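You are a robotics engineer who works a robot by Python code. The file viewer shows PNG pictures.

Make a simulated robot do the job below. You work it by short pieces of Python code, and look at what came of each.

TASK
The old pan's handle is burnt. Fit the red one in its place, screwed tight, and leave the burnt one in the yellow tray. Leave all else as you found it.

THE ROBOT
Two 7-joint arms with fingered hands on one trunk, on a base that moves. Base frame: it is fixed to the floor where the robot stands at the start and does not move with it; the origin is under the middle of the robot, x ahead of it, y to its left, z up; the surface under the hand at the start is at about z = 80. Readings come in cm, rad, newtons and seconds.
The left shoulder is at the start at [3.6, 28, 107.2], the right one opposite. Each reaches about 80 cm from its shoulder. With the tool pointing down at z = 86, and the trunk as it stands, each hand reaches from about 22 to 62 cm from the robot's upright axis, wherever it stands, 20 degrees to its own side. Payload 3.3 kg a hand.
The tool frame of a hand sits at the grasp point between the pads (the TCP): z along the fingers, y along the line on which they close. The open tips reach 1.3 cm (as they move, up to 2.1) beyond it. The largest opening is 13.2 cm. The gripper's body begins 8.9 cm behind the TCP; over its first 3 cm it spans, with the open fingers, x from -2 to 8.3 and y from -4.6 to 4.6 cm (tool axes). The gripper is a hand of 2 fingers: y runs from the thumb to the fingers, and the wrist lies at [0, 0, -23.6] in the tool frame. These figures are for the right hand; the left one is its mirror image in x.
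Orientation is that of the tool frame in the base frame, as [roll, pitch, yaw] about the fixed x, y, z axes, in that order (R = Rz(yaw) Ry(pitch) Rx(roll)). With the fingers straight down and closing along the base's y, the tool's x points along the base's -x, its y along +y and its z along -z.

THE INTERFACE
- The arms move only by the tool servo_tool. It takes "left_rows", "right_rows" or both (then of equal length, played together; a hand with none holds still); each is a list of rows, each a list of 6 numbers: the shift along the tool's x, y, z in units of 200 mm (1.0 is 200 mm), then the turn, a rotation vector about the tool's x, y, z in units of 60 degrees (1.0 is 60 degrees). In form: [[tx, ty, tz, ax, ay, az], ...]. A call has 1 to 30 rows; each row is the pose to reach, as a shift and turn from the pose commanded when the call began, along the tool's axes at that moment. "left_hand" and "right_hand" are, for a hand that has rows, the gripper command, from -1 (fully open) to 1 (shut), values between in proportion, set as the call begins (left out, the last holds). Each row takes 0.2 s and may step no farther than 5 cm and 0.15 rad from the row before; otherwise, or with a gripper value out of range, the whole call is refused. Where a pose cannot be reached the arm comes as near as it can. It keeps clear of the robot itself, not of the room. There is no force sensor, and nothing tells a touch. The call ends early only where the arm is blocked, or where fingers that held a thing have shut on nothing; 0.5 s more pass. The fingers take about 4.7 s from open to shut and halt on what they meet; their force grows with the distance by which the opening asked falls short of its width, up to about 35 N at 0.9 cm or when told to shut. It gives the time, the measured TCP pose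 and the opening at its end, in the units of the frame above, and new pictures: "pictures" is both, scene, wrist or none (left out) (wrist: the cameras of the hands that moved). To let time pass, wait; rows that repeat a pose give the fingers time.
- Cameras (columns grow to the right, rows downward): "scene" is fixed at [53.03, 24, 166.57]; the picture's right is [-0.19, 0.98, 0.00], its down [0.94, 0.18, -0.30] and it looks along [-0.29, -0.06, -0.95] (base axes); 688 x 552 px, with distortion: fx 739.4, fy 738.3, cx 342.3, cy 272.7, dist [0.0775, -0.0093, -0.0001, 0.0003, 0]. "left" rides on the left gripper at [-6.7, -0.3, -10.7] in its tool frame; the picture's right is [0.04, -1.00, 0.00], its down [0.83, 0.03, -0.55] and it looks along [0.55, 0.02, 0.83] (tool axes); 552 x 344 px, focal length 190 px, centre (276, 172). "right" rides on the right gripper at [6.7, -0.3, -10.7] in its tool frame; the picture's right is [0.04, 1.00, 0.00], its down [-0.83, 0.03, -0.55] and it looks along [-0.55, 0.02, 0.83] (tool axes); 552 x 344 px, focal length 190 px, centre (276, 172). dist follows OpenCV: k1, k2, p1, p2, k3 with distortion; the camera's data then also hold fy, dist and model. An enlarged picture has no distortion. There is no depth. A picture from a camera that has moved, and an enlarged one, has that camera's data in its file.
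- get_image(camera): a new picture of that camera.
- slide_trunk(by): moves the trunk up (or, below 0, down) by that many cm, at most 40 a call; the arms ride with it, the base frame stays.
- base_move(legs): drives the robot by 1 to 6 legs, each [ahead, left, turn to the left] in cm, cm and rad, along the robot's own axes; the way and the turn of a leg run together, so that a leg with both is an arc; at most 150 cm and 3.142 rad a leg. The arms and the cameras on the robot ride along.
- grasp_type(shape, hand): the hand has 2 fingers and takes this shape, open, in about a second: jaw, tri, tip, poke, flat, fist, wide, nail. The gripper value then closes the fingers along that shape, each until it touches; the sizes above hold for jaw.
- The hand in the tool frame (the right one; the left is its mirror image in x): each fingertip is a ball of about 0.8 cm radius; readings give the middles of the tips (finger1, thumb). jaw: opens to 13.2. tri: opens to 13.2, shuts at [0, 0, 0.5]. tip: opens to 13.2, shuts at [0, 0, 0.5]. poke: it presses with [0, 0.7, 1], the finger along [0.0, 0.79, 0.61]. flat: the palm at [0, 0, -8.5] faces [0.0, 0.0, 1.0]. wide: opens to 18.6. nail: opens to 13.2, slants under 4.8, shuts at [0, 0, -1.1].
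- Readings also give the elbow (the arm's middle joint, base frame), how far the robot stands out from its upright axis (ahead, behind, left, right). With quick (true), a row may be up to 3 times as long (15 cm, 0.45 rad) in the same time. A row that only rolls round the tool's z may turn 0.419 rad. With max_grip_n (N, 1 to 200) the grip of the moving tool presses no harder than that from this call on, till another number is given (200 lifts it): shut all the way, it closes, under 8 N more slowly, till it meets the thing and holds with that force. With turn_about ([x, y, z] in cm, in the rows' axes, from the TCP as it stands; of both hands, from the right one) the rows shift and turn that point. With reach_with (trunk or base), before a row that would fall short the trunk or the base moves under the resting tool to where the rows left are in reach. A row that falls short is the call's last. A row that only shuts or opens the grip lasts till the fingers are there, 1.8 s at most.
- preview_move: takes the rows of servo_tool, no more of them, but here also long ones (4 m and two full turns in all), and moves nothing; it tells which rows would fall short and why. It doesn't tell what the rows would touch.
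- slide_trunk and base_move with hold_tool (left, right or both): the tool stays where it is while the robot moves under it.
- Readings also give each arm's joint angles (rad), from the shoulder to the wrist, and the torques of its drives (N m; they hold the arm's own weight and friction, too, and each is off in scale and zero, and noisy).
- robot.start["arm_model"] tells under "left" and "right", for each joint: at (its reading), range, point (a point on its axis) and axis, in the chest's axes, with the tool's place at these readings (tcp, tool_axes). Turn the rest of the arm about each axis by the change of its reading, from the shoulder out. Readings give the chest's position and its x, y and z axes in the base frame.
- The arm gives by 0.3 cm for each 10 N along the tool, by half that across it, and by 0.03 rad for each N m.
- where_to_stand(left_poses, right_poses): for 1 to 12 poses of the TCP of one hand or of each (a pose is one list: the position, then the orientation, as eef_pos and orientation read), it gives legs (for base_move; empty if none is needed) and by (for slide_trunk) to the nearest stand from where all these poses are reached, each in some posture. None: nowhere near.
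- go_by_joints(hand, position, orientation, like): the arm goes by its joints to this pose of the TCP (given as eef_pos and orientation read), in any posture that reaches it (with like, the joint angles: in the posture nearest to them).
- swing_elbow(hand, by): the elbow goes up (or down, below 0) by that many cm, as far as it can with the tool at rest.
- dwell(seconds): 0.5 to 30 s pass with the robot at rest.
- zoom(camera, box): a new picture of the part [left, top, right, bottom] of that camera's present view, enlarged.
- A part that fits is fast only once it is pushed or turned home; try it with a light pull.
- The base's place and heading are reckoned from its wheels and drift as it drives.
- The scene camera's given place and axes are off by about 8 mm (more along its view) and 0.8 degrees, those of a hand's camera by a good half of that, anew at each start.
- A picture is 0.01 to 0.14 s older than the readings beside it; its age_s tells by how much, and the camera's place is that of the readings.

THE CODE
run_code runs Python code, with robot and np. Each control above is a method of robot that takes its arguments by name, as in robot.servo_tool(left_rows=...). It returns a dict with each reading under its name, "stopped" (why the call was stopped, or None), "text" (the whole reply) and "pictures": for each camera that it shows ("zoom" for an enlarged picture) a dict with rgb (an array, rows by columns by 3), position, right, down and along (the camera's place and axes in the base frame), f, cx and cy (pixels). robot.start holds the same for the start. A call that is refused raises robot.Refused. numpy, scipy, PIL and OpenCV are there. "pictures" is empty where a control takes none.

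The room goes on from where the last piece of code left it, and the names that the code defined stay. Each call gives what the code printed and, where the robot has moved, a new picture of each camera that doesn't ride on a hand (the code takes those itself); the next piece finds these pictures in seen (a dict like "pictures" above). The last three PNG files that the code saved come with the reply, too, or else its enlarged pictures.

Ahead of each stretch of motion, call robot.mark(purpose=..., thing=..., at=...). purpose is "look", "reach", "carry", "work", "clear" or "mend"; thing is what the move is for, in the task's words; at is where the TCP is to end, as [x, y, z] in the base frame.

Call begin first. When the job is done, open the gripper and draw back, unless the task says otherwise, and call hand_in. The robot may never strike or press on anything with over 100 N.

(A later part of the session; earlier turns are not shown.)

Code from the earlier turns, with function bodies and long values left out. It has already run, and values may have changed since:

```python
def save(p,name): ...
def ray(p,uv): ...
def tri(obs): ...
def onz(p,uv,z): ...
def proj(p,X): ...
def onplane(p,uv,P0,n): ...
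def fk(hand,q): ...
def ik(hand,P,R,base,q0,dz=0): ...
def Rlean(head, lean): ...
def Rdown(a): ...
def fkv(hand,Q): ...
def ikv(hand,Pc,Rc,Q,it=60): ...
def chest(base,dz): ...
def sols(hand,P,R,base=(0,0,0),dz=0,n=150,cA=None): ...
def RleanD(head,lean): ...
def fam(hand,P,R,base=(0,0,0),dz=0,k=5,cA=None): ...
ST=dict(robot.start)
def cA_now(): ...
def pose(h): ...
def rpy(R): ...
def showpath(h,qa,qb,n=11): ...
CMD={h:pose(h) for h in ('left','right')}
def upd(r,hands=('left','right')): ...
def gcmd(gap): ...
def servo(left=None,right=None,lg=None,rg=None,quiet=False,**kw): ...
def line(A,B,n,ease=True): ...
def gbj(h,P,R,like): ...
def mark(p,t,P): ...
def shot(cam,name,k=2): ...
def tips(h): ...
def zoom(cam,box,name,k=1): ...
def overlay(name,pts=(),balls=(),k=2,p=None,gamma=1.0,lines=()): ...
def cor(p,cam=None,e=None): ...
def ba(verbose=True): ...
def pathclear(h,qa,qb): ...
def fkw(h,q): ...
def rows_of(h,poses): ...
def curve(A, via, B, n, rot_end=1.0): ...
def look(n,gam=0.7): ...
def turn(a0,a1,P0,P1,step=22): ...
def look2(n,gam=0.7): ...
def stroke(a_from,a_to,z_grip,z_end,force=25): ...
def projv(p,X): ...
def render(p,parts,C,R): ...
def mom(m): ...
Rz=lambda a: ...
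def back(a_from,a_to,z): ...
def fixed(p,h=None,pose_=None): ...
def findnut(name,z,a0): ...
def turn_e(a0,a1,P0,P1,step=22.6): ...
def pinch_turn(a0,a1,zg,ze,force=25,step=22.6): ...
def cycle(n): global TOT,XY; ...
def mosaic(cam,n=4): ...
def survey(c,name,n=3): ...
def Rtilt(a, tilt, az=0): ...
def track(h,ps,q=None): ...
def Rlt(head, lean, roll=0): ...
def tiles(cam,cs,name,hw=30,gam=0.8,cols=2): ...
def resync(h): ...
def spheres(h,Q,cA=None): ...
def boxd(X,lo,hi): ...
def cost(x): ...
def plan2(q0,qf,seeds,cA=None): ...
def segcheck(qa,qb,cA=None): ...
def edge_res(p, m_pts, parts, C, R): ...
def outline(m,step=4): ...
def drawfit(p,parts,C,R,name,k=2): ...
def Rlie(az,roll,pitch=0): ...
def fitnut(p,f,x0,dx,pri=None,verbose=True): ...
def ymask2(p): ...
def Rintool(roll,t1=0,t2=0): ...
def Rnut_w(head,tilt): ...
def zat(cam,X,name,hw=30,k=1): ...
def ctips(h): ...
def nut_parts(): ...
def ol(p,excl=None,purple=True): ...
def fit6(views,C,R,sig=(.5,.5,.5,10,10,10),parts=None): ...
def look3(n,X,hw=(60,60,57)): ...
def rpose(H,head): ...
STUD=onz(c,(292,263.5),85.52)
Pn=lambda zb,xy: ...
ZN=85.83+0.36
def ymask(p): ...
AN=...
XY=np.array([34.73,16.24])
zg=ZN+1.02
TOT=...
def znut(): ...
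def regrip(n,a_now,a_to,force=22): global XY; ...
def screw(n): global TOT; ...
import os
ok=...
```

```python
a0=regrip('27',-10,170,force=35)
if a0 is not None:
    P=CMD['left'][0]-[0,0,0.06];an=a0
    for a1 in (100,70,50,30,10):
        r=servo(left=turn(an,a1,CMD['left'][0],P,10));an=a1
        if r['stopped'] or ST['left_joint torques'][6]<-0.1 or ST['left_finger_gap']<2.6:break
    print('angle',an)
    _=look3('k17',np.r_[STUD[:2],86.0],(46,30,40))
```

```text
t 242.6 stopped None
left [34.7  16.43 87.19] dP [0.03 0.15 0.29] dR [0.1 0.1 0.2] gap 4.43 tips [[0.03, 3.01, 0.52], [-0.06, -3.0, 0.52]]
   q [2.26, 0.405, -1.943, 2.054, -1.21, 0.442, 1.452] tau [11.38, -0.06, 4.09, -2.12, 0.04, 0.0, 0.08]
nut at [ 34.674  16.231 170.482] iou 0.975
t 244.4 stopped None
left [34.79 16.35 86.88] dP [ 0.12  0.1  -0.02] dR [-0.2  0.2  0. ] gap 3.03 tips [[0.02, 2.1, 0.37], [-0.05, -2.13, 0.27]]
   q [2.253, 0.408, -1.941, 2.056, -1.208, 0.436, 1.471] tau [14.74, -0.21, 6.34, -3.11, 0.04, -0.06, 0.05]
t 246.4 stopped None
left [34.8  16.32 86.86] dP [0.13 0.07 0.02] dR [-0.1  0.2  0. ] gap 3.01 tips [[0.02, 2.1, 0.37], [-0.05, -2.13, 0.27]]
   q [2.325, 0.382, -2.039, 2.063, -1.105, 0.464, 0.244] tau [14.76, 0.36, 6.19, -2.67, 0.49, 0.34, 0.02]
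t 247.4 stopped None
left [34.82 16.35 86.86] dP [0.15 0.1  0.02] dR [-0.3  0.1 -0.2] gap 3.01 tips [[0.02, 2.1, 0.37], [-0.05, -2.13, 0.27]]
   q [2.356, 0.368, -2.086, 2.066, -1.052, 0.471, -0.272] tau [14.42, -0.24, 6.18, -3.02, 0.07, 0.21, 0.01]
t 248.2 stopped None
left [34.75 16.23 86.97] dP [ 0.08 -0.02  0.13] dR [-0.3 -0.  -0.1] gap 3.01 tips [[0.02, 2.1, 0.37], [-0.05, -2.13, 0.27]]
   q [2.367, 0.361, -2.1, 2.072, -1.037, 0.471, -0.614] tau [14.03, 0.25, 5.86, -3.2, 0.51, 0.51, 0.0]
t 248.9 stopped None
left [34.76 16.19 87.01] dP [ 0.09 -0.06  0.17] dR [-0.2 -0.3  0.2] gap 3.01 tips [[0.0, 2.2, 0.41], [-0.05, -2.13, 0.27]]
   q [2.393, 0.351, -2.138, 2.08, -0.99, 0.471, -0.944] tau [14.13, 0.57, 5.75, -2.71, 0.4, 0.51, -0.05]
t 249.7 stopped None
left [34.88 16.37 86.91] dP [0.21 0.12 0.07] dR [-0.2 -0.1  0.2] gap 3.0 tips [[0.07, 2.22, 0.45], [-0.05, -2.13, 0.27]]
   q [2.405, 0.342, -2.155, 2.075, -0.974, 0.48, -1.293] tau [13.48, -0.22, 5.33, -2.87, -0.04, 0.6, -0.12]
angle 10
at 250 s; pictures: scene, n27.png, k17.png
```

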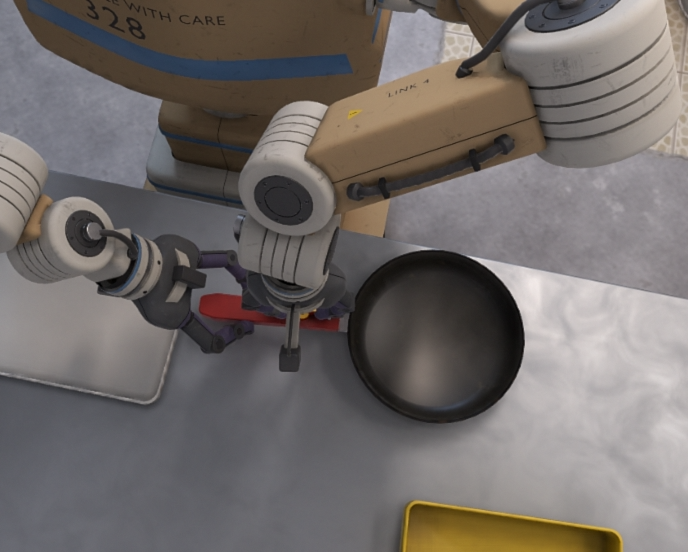

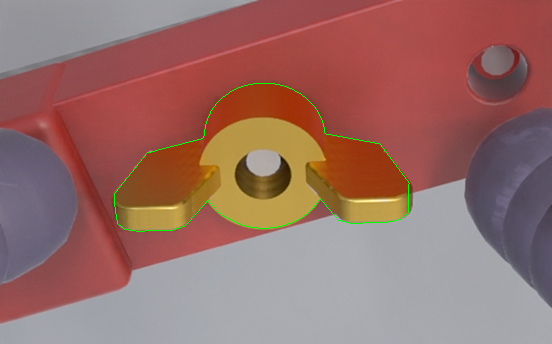

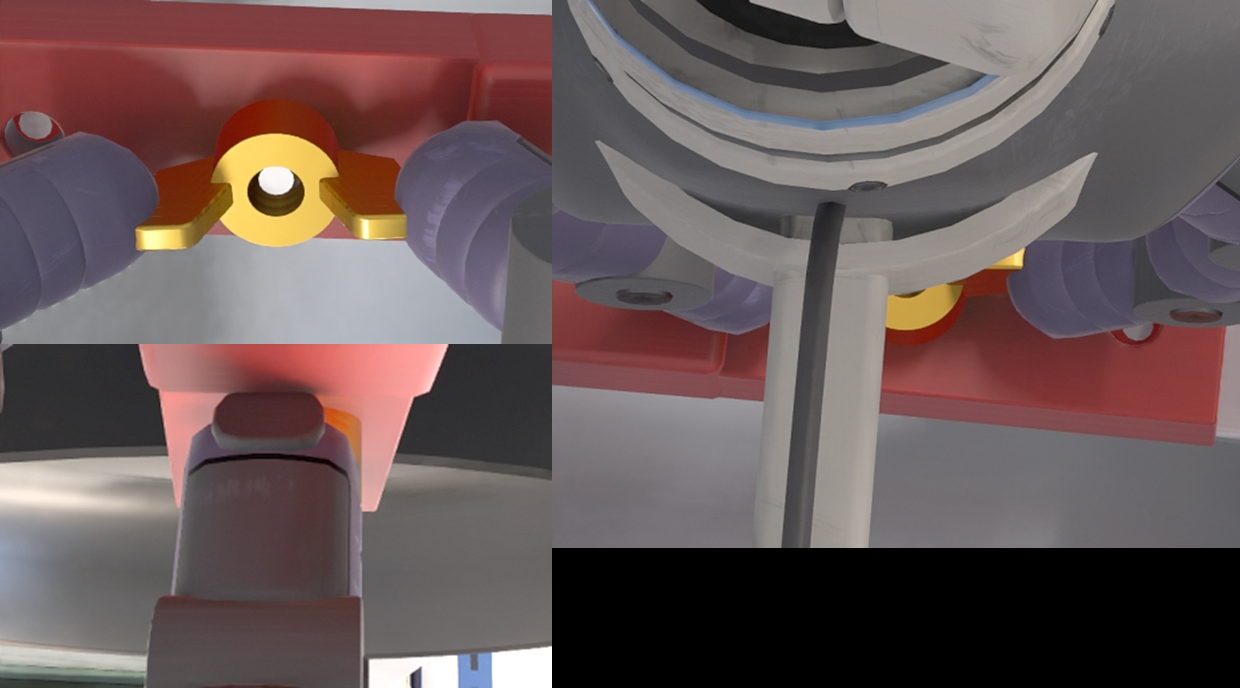

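```python
for a1 in (0,-10):
    r=servo(left=turn(an,a1,P,P,5));an=a1
    if r['stopped'] or ST['left_joint torques'][6]<-0.32 or ST['left_finger_gap']<2.6:break
print('angle',an,ST['right_joint torques'])
_=look3('k18',np.r_[STUD[:2],86.0],(46,30,40))
```

```text
t 250.5 stopped None
left [34.77 16.21 86.91] dP [ 0.1  -0.04  0.07] dR [-0.  -0.   0.2] gap 3.02 tips [[0.07, 2.22, 0.45], [-0.05, -2.13, 0.27]]
   q [2.41, 0.337, -2.164, 2.073, -0.965, 0.487, -1.468] tau [14.04, -0.27, 4.85, -2.48, -0.17, 1.03, -0.21]
t 251.3 stopped None
left [34.7  16.13 87.04] dP [ 0.03 -0.12  0.2 ] dR [-0.4 -0.1 -0. ] gap 2.47 tips [[0.02, 1.08, 0.1], [-0.03, -1.76, 0.17]]
   q [2.433, 0.328, -2.189, 2.08, -0.929, 0.49, -1.635] tau [12.77, 0.77, 3.04, -2.0, -1.42, 1.01, -0.07]
angle -10 [13.94, 4.57, 1.52, -3.13, -1.51, -0.67, 0.12]
at 251 s; pictures: scene, k18.png
```

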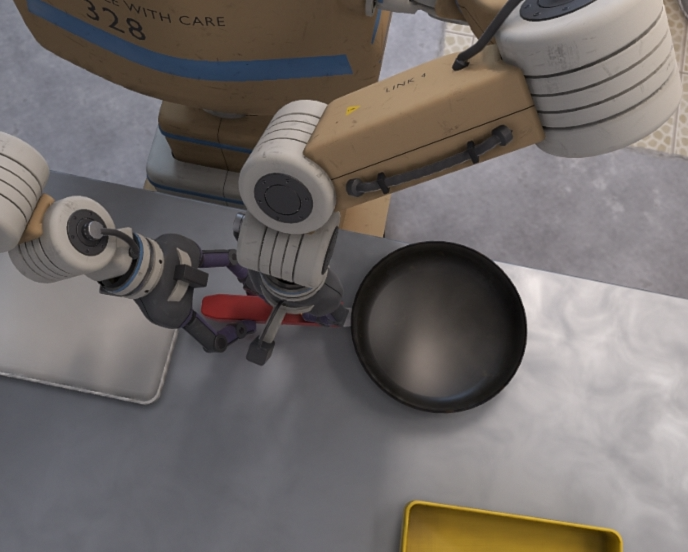

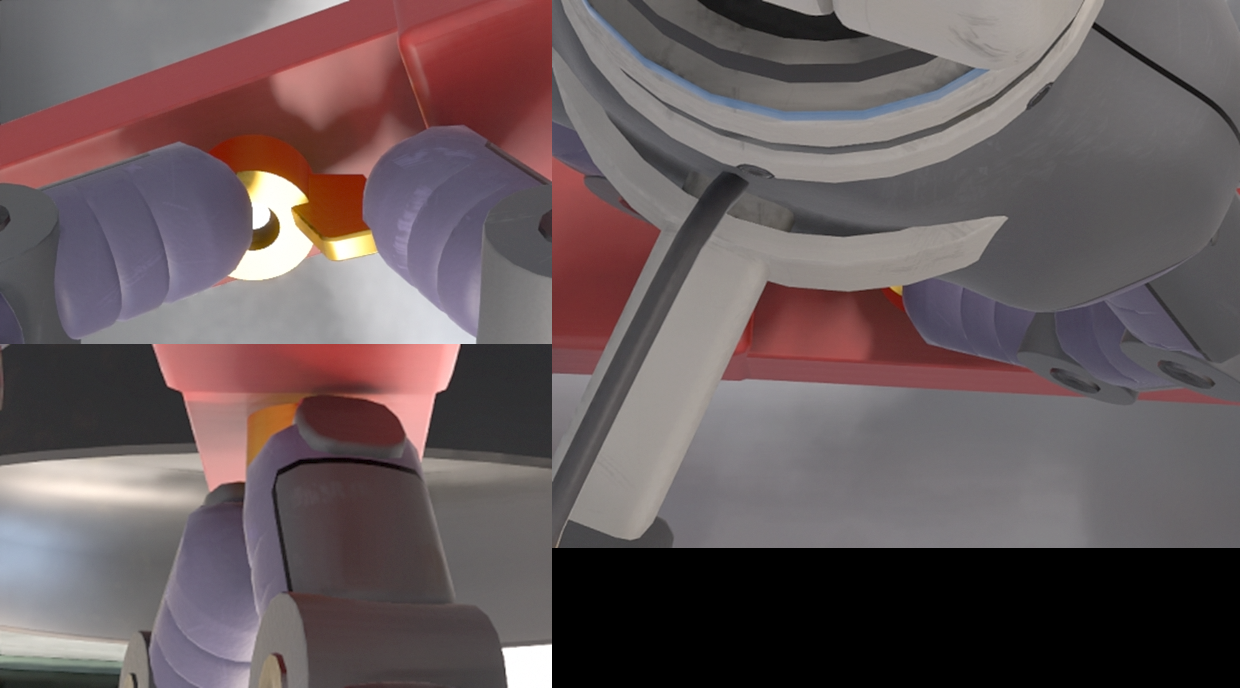

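```python
r=servo(left=[CMD['left']],lg=4.6);upd(r,['right'])
x,iou=findnut('n28',85.83,0)
a,b,c=look3('k19',np.r_[STUD[:2],86.0],(70,30,57))
```

```text
t 253.6 stopped None
left [34.64 16.4  87.  ] dP [-0.03  0.15  0.16] dR [-0.2 -0.  -0.2] gap 4.64 tips [[-0.03, 3.12, 0.49], [-0.04, -3.19, 0.46]]
   q [2.435, 0.332, -2.192, 2.082, -0.932, 0.49, -1.641] tau [11.55, 0.66, 3.87, -2.48, -0.01, -0.05, 0.03]
t 253.6 stopped None
right [35.6  10.03 85.02] dP [ 0.09 -0.12 -0.1 ] dR [0.1 0.3 0.5] gap 2.4 tips [[0.1, 1.94, 0.54], [-0.02, -1.84, 0.35]]
   q [1.908, -0.003, -1.808, 1.588, -0.691, 0.253, 0.089] tau [15.0, 2.92, 5.71, -2.57, 0.78, -0.34, 0.17]
nut at [34.509 16.098  3.788] iou 0.968
at 254 s; pictures: scene, n28.png, k19.png
```

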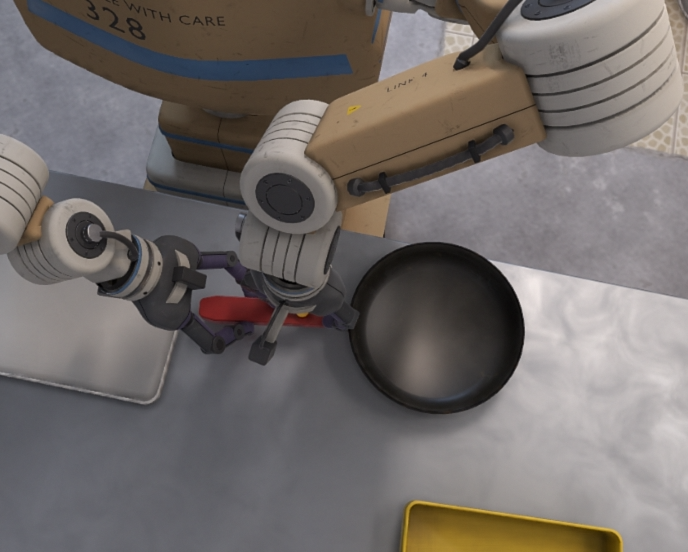

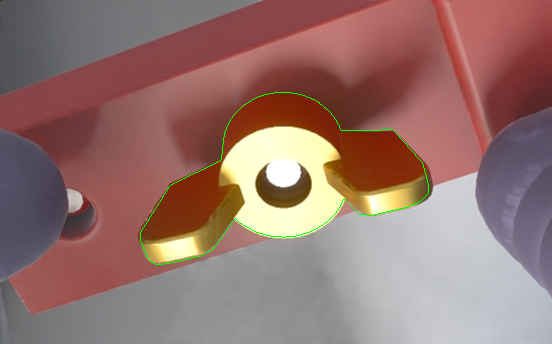

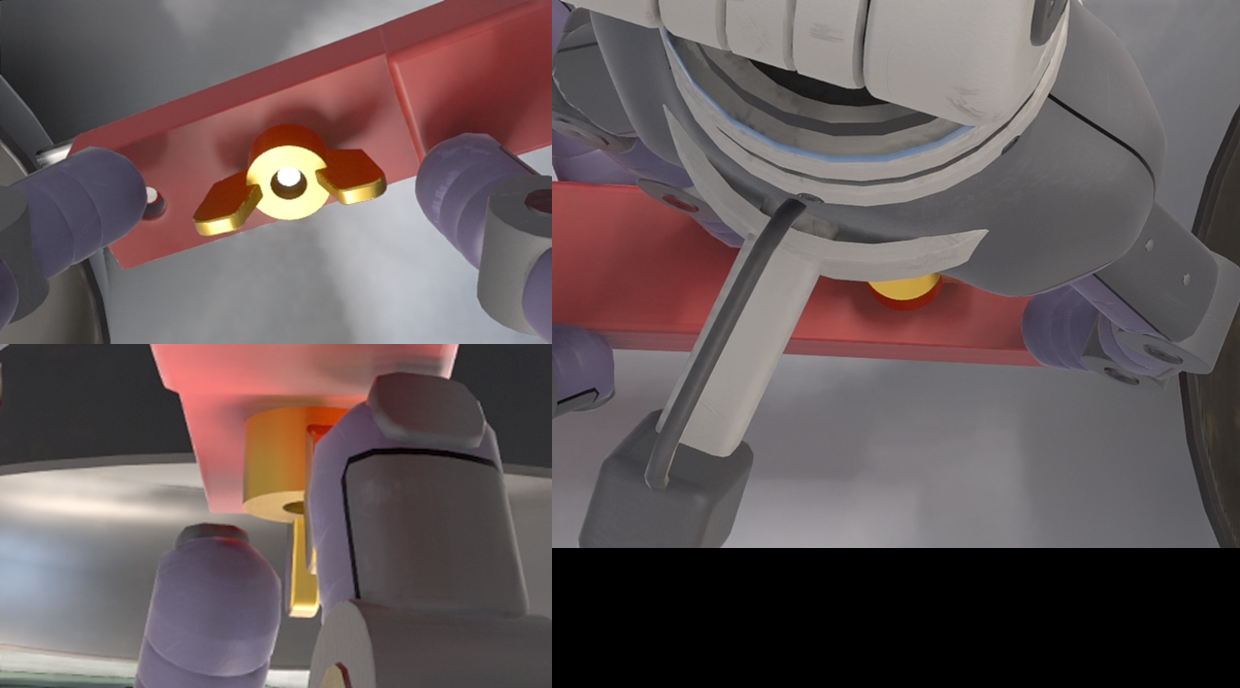

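```python
e1,e2=onz(a,(128,268),84.89),onz(a,(420,176),84.89);print('handle heading',np.degrees(np.arctan2(*(e1-e2)[[1,0]])))
P=np.array([34.56,16.17,86.8])
r=servo(left=turn(-10,64,CMD['left'][0]+[0,0,0.12],P,19))
r=servo(left=[CMD['left']],lg=1.0,max_grip_n=35)
r=servo(left=turn(64,44,P,P,7));an=44
_=look3('k20',np.r_[STUD[:2],86.0],(60,30,57))
```

```text
handle heading 98.57935444765384
t 254.9 stopped None
left [34.56 16.17 86.85] dP [0.   0.   0.05] dR [-0.   0.1  0.1] gap 4.64 tips [[-0.03, 3.12, 0.49], [-0.04, -3.19, 0.46]]
   q [2.353, 0.367, -2.077, 2.075, -1.058, 0.466, -0.36] tau [11.23, -0.1, 3.8, -2.44, -0.06, 0.03, 0.06]
t 256.4 stopped None
left [34.62 16.23 87.1 ] dP [0.06 0.06 0.3 ] dR [0.2 0.1 0.1] gap 0.92 tips [[-0.05, 0.8, 0.25], [-0.01, -0.79, 0.15]]
   q [2.356, 0.365, -2.079, 2.073, -1.059, 0.471, -0.363] tau [11.3, -0.21, 4.08, -2.77, 0.27, -0.15, 0.02]
t 257.5 stopped None
left [34.57 16.26 87.11] dP [0.01 0.09 0.31] dR [0.1 0.1 0.4] gap 0.84 tips [[0.02, 1.2, 0.51], [-0.02, -0.98, 0.22]]
   q [2.386, 0.353, -2.117, 2.073, -1.018, 0.482, -0.703] tau [9.47, -1.22, 4.62, -2.05, 1.27, 0.46, -0.08]
at 257 s; pictures: scene, k20.png
```

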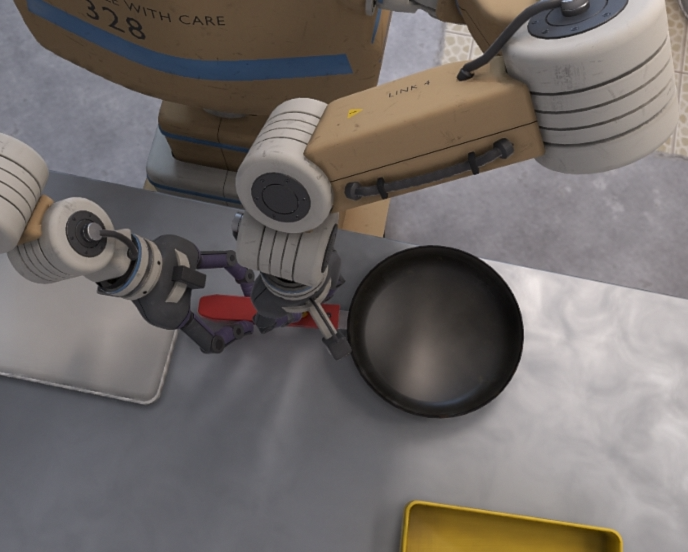

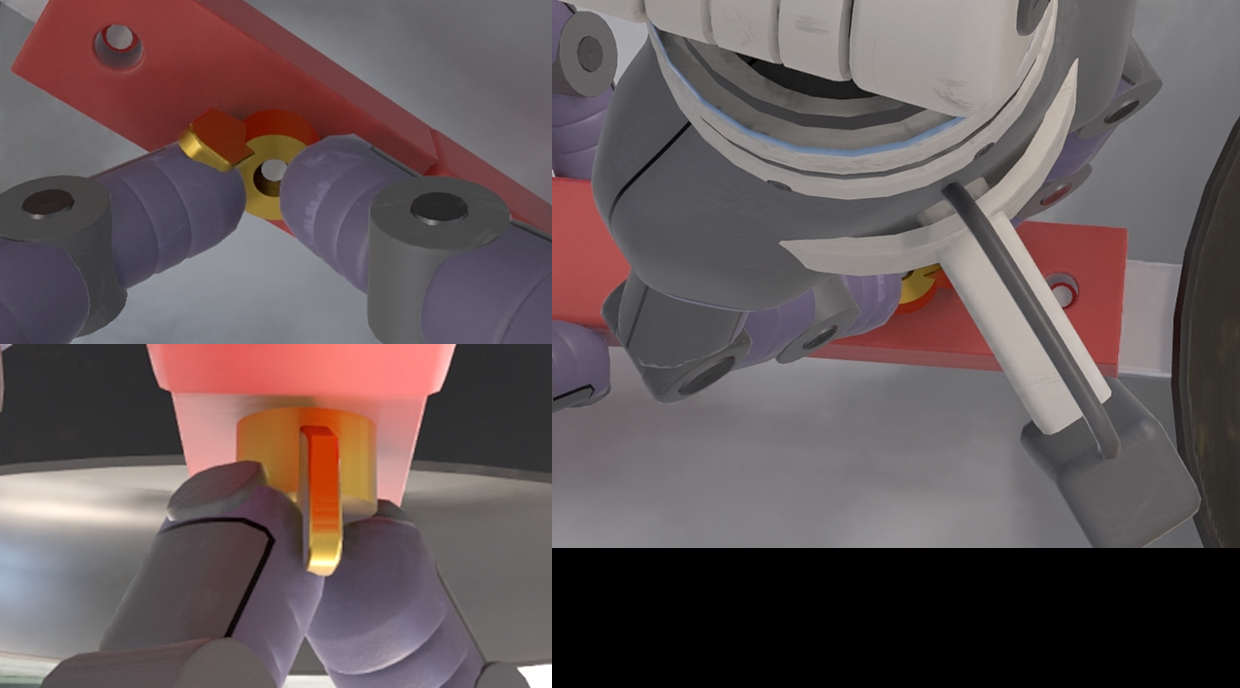

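```python
print(CMD['left'][0], CMD['right'][0], an)
print({k:ST[k] for k in ST if 'torque' in k or 'opening' in k or 'gap' in k})
look3('pre_final',np.r_[STUD[:2],86.0],(60,30,57))
```

```text
[34.56 16.17 86.8 ] [35.514 10.146 85.121] 44
{'left_finger_gap': 0.84, 'left_joint torques': [9.47, -1.22, 4.62, -2.05, 1.27, 0.46, -0.08], 'right_finger_gap': 2.4, 'right_joint torques': [15.79, 2.76, 7.25, -3.08, 1.87, -0.77, 0.1]}
at 257 s; pictures: pre_final.png
```

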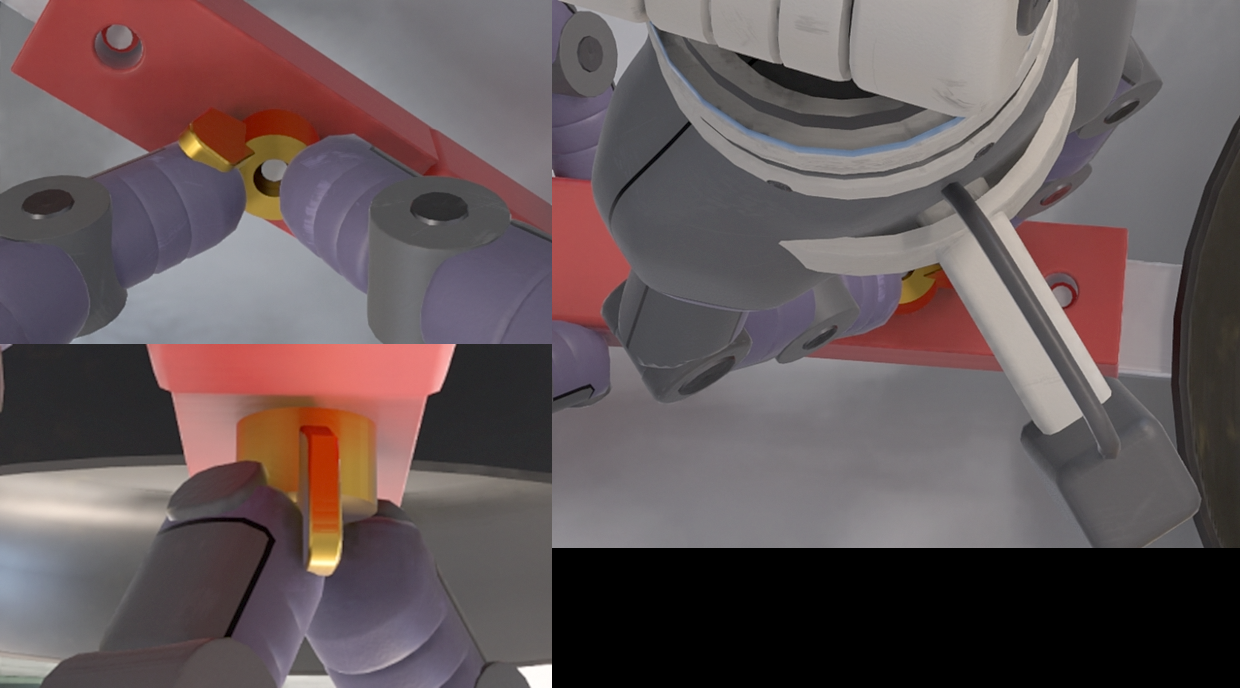

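```python
mark('work','wing nut',P)
for i in range(3):
    r=servo(left=turn(an,an-5,P,P,5)); an-=5
    print(an, r['stopped'], ST['left_joint torques'], ST['left_finger_gap'], ST['right_joint torques'])
    if ST['left_joint torques'][6]<-0.33 or r['stopped']: break
look3('final_push',np.r_[STUD[:2],86.0],(60,30,57))
```

```text
t 258.0 stopped None
left [34.58 16.27 87.09] dP [0.02 0.1  0.29] dR [ 0.1 -0.1  0.5] gap 0.86 tips [[0.02, 1.2, 0.51], [0.02, -1.03, 0.47]]
   q [2.388, 0.353, -2.122, 2.075, -1.014, 0.482, -0.789] tau [9.14, -1.07, 3.75, -1.42, 0.83, 0.34, -0.19]
39 None [9.14, -1.07, 3.75, -1.42, 0.83, 0.34, -0.19] 0.86 [15.4, 2.01, 6.76, -3.84, 1.99, -0.77, 0.05]
t 258.7 stopped None
left [34.58 16.26 87.09] dP [0.02 0.09 0.29] dR [-0.  -0.1  0.4] gap 0.88 tips [[0.05, 1.33, 0.5], [0.01, -1.11, 0.4]]
   q [2.391, 0.351, -2.126, 2.075, -1.009, 0.482, -0.874] tau [9.51, -0.48, 3.57, -1.48, 0.8, 0.16, -0.23]
34 None [9.51, -0.48, 3.57, -1.48, 0.8, 0.16, -0.23] 0.88 [15.78, 2.33, 7.15, -3.65, 1.88, -0.8, 0.07]
t 259.2 stopped None
left [34.58 16.26 87.11] dP [0.02 0.09 0.31] dR [-0.1 -0.1  0.7] gap 0.89 tips [[0.05, 1.33, 0.5], [0.01, -1.11, 0.4]]
   q [2.393, 0.351, -2.129, 2.075, -1.004, 0.482, -0.962] tau [9.27, -1.5, 3.61, -1.61, 0.69, 0.2, -0.22]
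29 None [9.27, -1.5, 3.61, -1.61, 0.69, 0.2, -0.22] 0.89 [15.34, 2.3, 6.63, -3.52, 1.77, -0.92, 0.03]
at 259 s; pictures: scene, final_push.png
```

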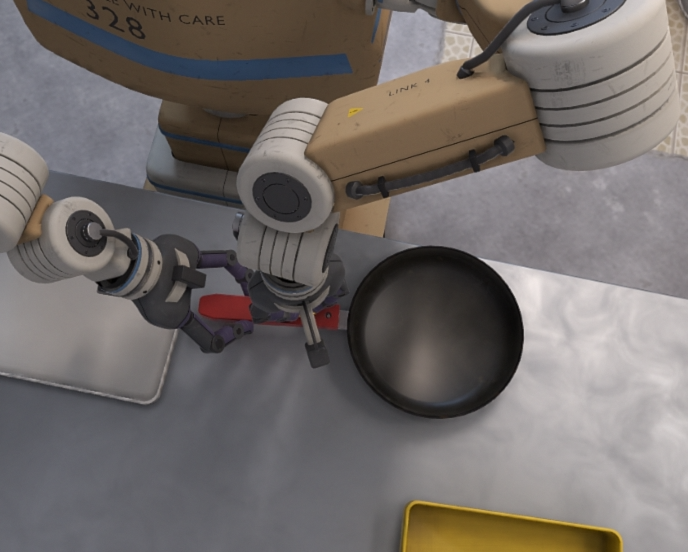

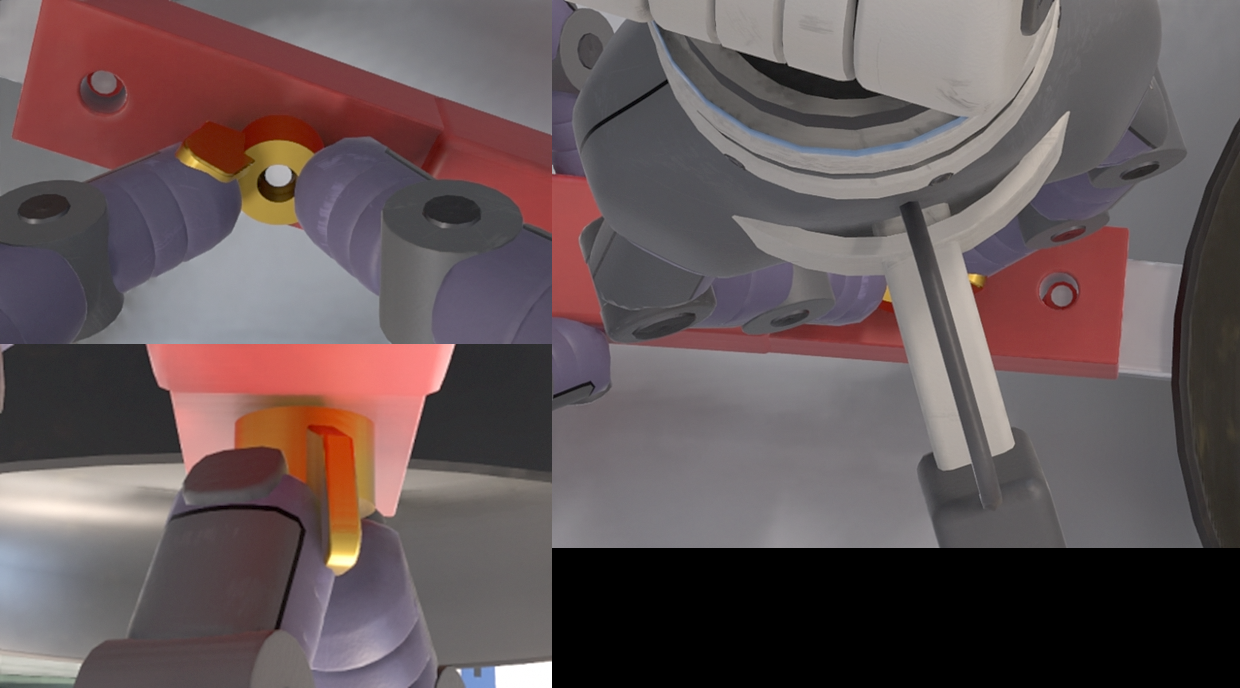

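```python
for i in range(3):
    r=servo(left=turn(an,an-6,P,P,6)); an-=6
    print(an, r['stopped'], ST['left_joint torques'], ST['left_finger_gap'], ST['right_joint torques'])
    if ST['left_joint torques'][6]<-0.35 or r['stopped']: break
look3('final_push2',np.r_[STUD[:2],86.0],(60,30,57))
```

```text
t 259.7 stopped None
left [34.59 16.24 87.12] dP [0.03 0.07 0.32] dR [-0.  -0.   0.8] gap 0.88 tips [[0.05, 1.33, 0.5], [0.01, -1.11, 0.4]]
   q [2.396, 0.349, -2.133, 2.075, -0.998, 0.483, -1.061] tau [9.42, -1.29, 3.81, -1.43, 0.79, 0.22, -0.28]
23 None [9.42, -1.29, 3.81, -1.43, 0.79, 0.22, -0.28] 0.88 [15.55, 2.38, 7.09, -3.68, 1.81, -0.93, 0.04]
t 260.4 stopped None
left [34.59 16.22 87.14] dP [0.03 0.05 0.34] dR [-0.2 -0.1  0.9] gap 0.89 tips [[0.05, 1.33, 0.5], [0.01, -1.11, 0.4]]
   q [2.4, 0.347, -2.138, 2.075, -0.993, 0.485, -1.162] tau [9.28, -1.02, 3.93, -1.64, 0.97, 0.11, -0.32]
17 None [9.28, -1.02, 3.93, -1.64, 0.97, 0.11, -0.32] 0.89 [15.96, 2.53, 6.64, -3.72, 1.73, -0.97, 0.06]
t 261.0 stopped None
left [34.62 16.25 87.16] dP [0.06 0.08 0.36] dR [-0.1 -0.   1. ] gap 0.89 tips [[-0.02, 1.4, 0.49], [-0.07, -1.19, 0.43]]
   q [2.417, 0.339, -2.164, 2.077, -0.963, 0.49, -1.262] tau [10.27, -1.09, 4.16, -1.09, 0.97, 0.51, -0.34]
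11 None [10.27, -1.09, 4.16, -1.09, 0.97, 0.51, -0.34] 0.89 [15.55, 2.5, 6.4, -4.23, 1.55, -1.05, 0.03]
at 261 s; pictures: scene, final_push2.png
```

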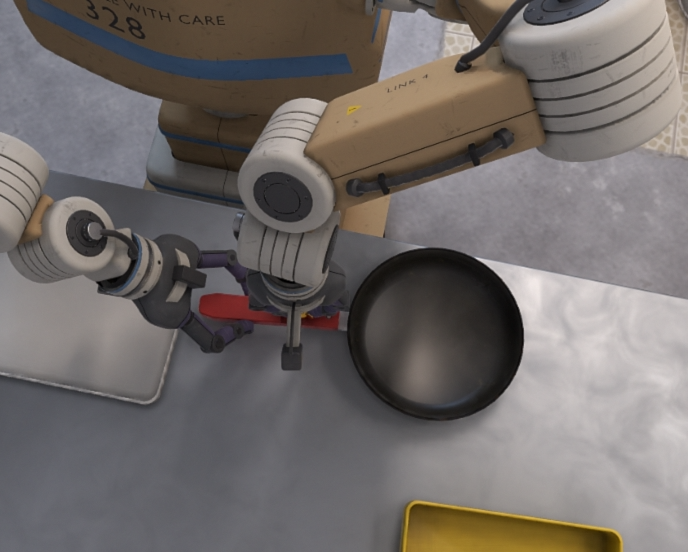

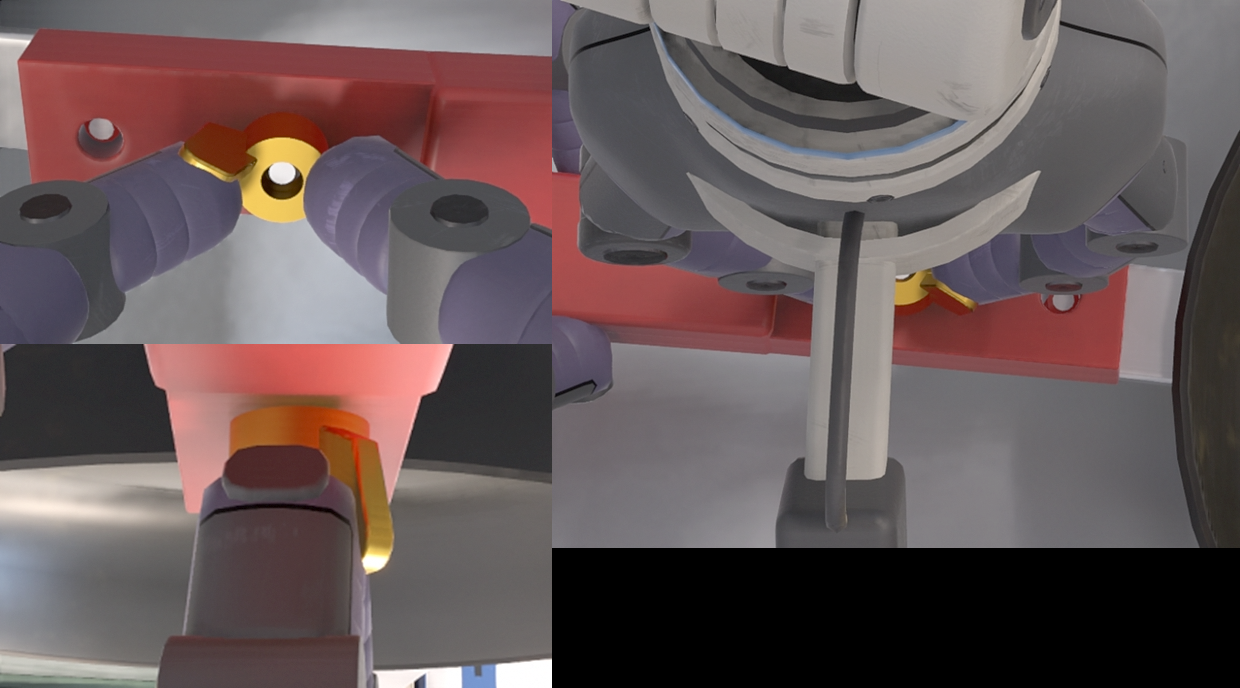

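```python
for i in range(2):
    r=servo(left=turn(an,an-6,P,P,6)); an-=6
    print(an, r['stopped'], ST['left_joint torques'], ST['left_finger_gap'], ST['right_joint torques'])
    if ST['left_joint torques'][6]<-0.42 or r['stopped']: break
look3('final_push3',np.r_[STUD[:2],86.0],(60,30,57))
```

```text
t 261.7 stopped None
left [34.71 16.16 87.24] dP [ 0.15 -0.01  0.44] dR [-0.2 -0.1  1. ] gap 0.89 tips [[-0.02, 1.4, 0.49], [-0.07, -1.19, 0.43]]
   q [2.421, 0.339, -2.169, 2.077, -0.956, 0.49, -1.367] tau [10.3, -0.54, 3.66, -1.1, 0.56, 0.47, -0.41]
5 None [10.3, -0.54, 3.66, -1.1, 0.56, 0.47, -0.41] 0.89 [15.86, 2.86, 6.61, -3.84, 1.53, -1.0, 0.04]
t 262.2 stopped None
left [34.68 16.14 87.21] dP [ 0.12 -0.03  0.41] dR [ 0.  -0.1  1.1] gap 0.94 tips [[0.05, 1.43, 0.59], [-0.07, -1.19, 0.43]]
   q [2.424, 0.33, -2.175, 2.077, -0.953, 0.492, -1.464] tau [9.31, -1.27, 3.4, -0.62, 0.51, 1.07, -0.57]
-1 None [9.31, -1.27, 3.4, -0.62, 0.51, 1.07, -0.57] 0.94 [16.04, 3.57, 6.37, -4.88, 1.47, -1.51, 0.0]
at 262 s; pictures: scene, final_push3.png
```

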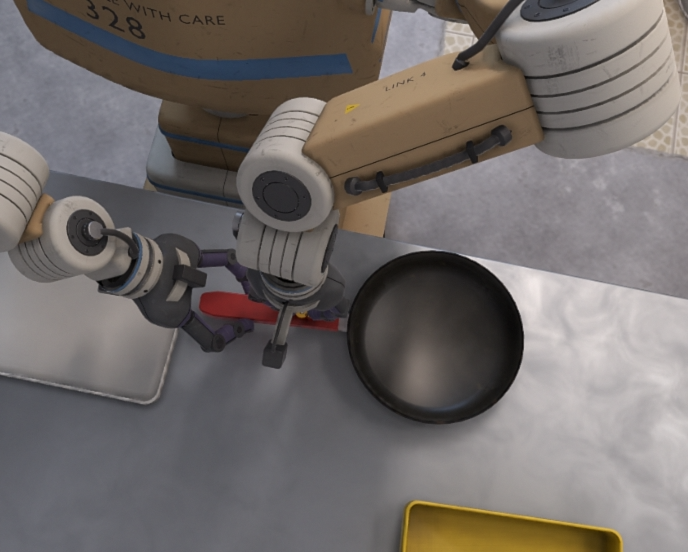

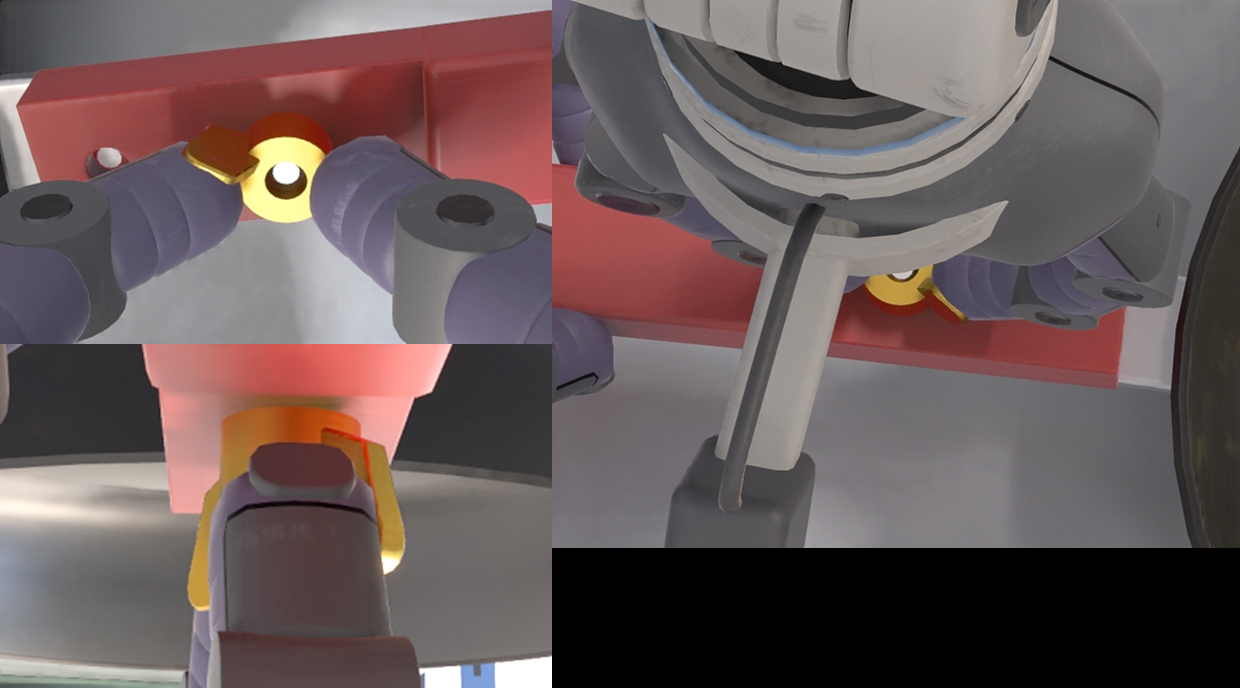

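```python
Pend=np.array([35,30,99.])
mark('clear','wing nut',Pend)
poses=[(P+[0,0,0.6],Rdown(2)),(P+[0,0,1.6],Rdown(3)),(P+[0,0.1,3.2],Rdown(3)),(P+[0,0.8,5.2],Rdown(3)),(P+[0.1,2.5,7.4],Rdown(3)),(P+[0.2,5,9.3],Rdown(3)),(P+[0.3,8,10.8],Rdown(3)),(P+[0.4,11,11.7],Rdown(3)),(Pend,Rdown(3))]
print(robot.preview_move(left_rows=rows_of('left',poses))['text'][:400])
r=servo(left=poses,lg=3.5)
look3('after_left',np.r_[STUD[:2],86.0],(60,30,57))
```

```text
every row is in reach
left fingertips at the last pose, as now bent (base frame): [[34.9, 31.4, 98.5], [35.1, 28.8, 98.7]]
t 264.5 stopped None
left [34.89 30.06 99.  ] dP [-0.11  0.06  0.  ] dR [-0.1 -0.1  0.1] gap 3.57 tips [[0.07, 2.57, 0.49], [0.02, -2.56, 0.48]]
   q [2.784, 0.614, -2.335, 1.916, -1.321, 0.812, -2.042] tau [8.81, -4.38, 3.98, -3.13, -0.06, -0.08, 0.09]
at 264 s; pictures: scene, after_left.png
```

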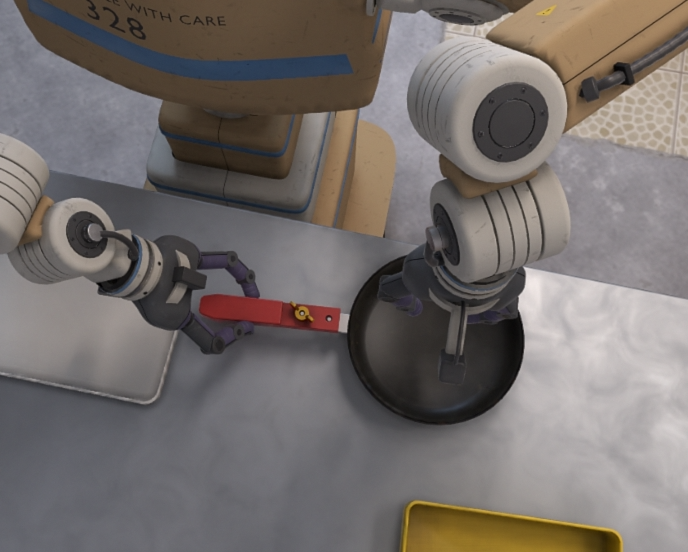

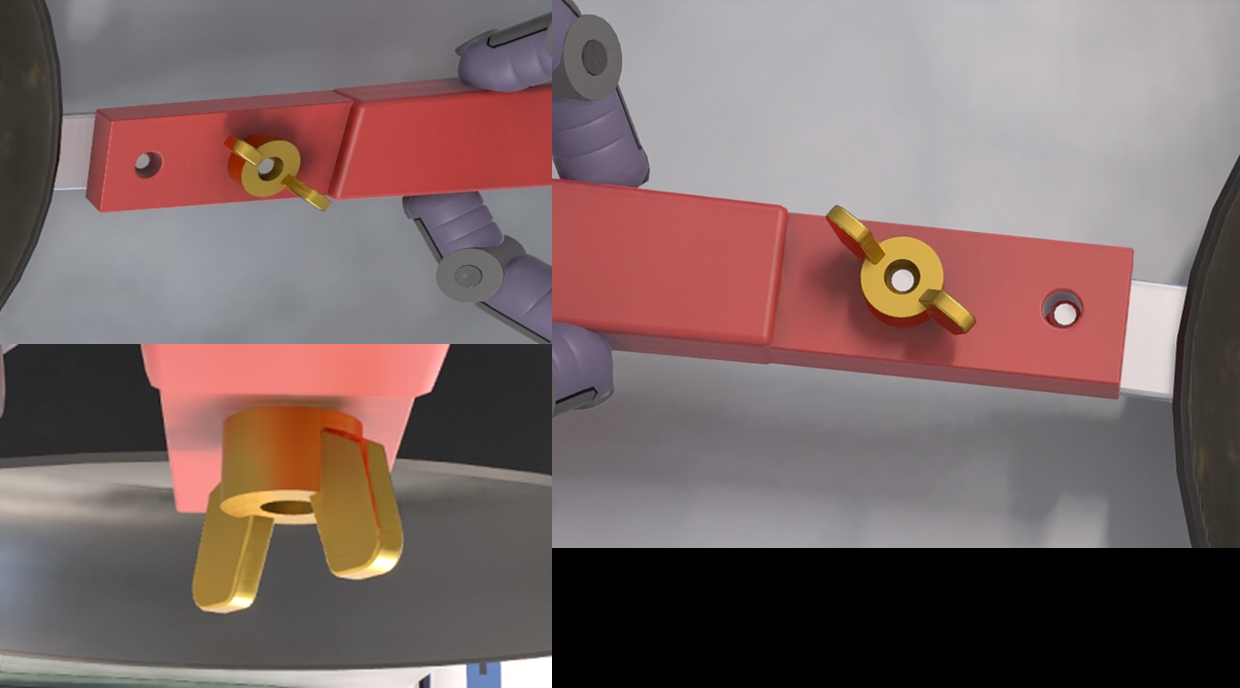

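```python
P0,R0=CMD['right']; PL,RL=CMD['left']
Pr=P0-R0[:,2]*16+np.array([0,0,1.5]); Pl=np.array([33,41,102.])
rp=[(P0+(Pr-P0)*s,R0) for s in (0.04,0.12,0.22,0.34,0.47,0.6,0.72,0.83,0.92,0.97,1)]
lp=[(PL+(Pl-PL)*s,RL) for s in (0.04,0.12,0.22,0.34,0.47,0.6,0.72,0.83,0.92,0.97,1)]
print(Pr, R0[:,2])
pv=robot.preview_move(left_rows=rows_of('left',lp),right_rows=rows_of('right',rp))['text']; print(pv[:600])
if 'every row is in reach' in pv:
    mark('clear','red handle',Pr)
    r=servo(right=[(P0,R0)],rg=5.0)
    r=servo(left=lp,right=rp,lg=13.2,rg=13.2)
```

```text
[36.362  1.008 99.728] [-0.053  0.571 -0.819]
left hand would fall short: row 8, 9, 10, 11 (row 8: joint 1, 3, 5 at its end (1 is at the shoulder); short by 1.1 cm and 0.0 rad; another posture of the arm reaches the last pose; with reach_with the robot looks for a place from which the rows are in reach)
left fingertips at the last pose, as now bent (base frame): [[32.9, 43.6, 101.6], [33.1, 38.4, 101.6]]
right fingertips at the last pose, as now bent (base frame): [[34.4, 1.1, 99.3], [38.2, 1.3, 99.4]]
at 264 s; pictures: scene
```

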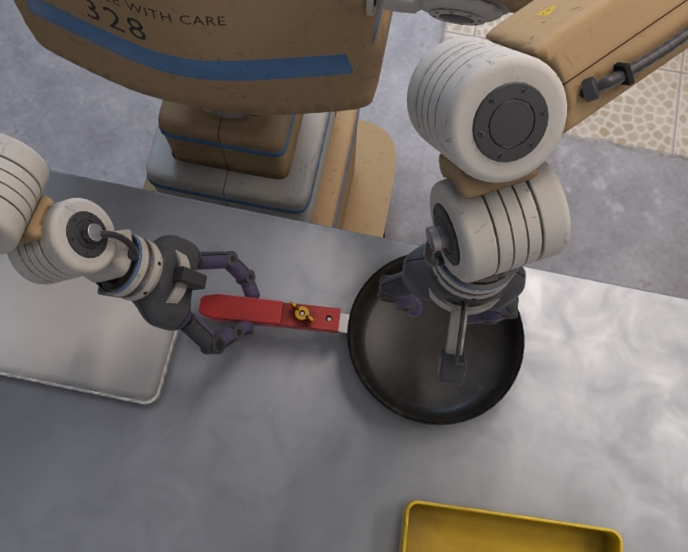

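```python
Pl=np.array([35.5,35,100.])
lp=[(PL+(Pl-PL)*s,RL) for s in (0.04,0.12,0.22,0.34,0.47,0.6,0.72,0.83,0.92,0.97,1)]
pv=robot.preview_move(left_rows=rows_of('left',lp),right_rows=rows_of('right',rp))['text']; print(pv[:600])
if 'every row is in reach' in pv:
    mark('clear','red handle',Pr)
    r=servo(right=[(P0,R0)],rg=5.0)
    r=servo(left=lp,right=rp,lg=13.2,rg=13.2)
```

```text
every row is in reach
left fingertips at the last pose, as now bent (base frame): [[35.4, 37.6, 99.6], [35.6, 32.5, 99.6]]
right fingertips at the last pose, as now bent (base frame): [[34.4, 1.1, 99.3], [38.2, 1.3, 99.4]]
t 266.3 stopped None
right [35.45 10.17 85.16] dP [-0.06  0.02  0.04] dR [ 0.1  0.4 -0.1] gap 4.96 tips [[0.0, 3.3, 0.49], [0.05, -3.45, 0.51]]
   q [1.906, -0.003, -1.806, 1.593, -0.693, 0.244, 0.101] tau [14.36, 1.61, 5.54, -2.11, 0.85, -0.15, 0.05]
t 269.0 stopped None
left [ 35.57  35.13 100.09] dP [0.07 0.13 0.09] dR [-0.  -0.  -0.1] gap 13.08 tips [[0.05, 7.38, 0.51], [0.0, -7.5, 0.44]]
   q [2.847, 0.632, -2.498, 1.798, -1.377, 0.833, -2.288] tau [8.89, -5.68, 3.64, -3.43, 0.0, -0.01, 0.05]
right [36.45  0.96 99.76] dP [ 0.09 -0.05  0.03] dR [0.2 0.2 0.3] gap 13.12 tips [[0.06, 7.42, 0.52], [0.1, -7.43, 0.53]]
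   q [2.194, 0.295, -1.644, 1.7, -0.871, 0.59, 0.108] tau [13.68, 1.81, 5.28, -2.88, 0.79, -0.1, 0.11]
at 269 s; pictures: scene
```

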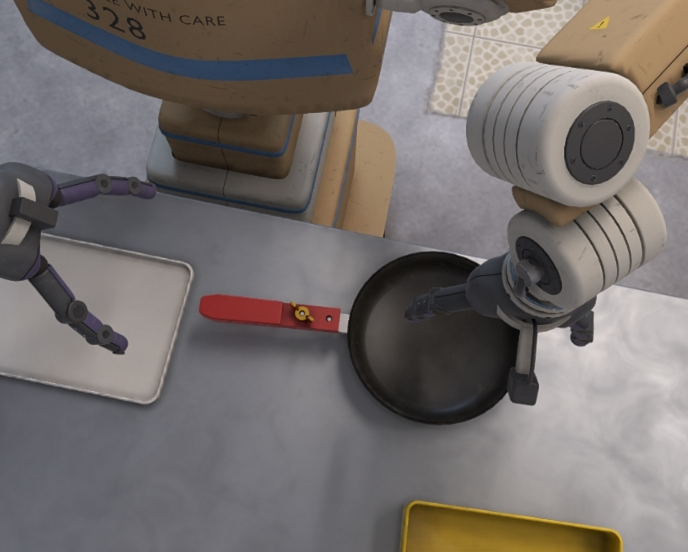

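```python
from PIL import Image
s0=robot.start['pictures']['scene']['rgb']; s1=robot.get_image(camera='scene')['pictures']['scene']['rgb']
Image.fromarray(np.hstack([np.asarray(s0,dtype=np.uint8),np.asarray(s1,dtype=np.uint8)])).save('cmp_end.png')
l=robot.get_image(camera='left')['pictures']['left']['rgb']; rr=robot.get_image(camera='right')['pictures']['right']['rgb']
Image.fromarray(np.vstack([np.asarray(l,dtype=np.uint8),np.asarray(rr,dtype=np.uint8)])).resize((1104,1376)).save('hands_end.png')
```

```text
at 269 s; pictures: cmp_end.png, hands_end.png
```

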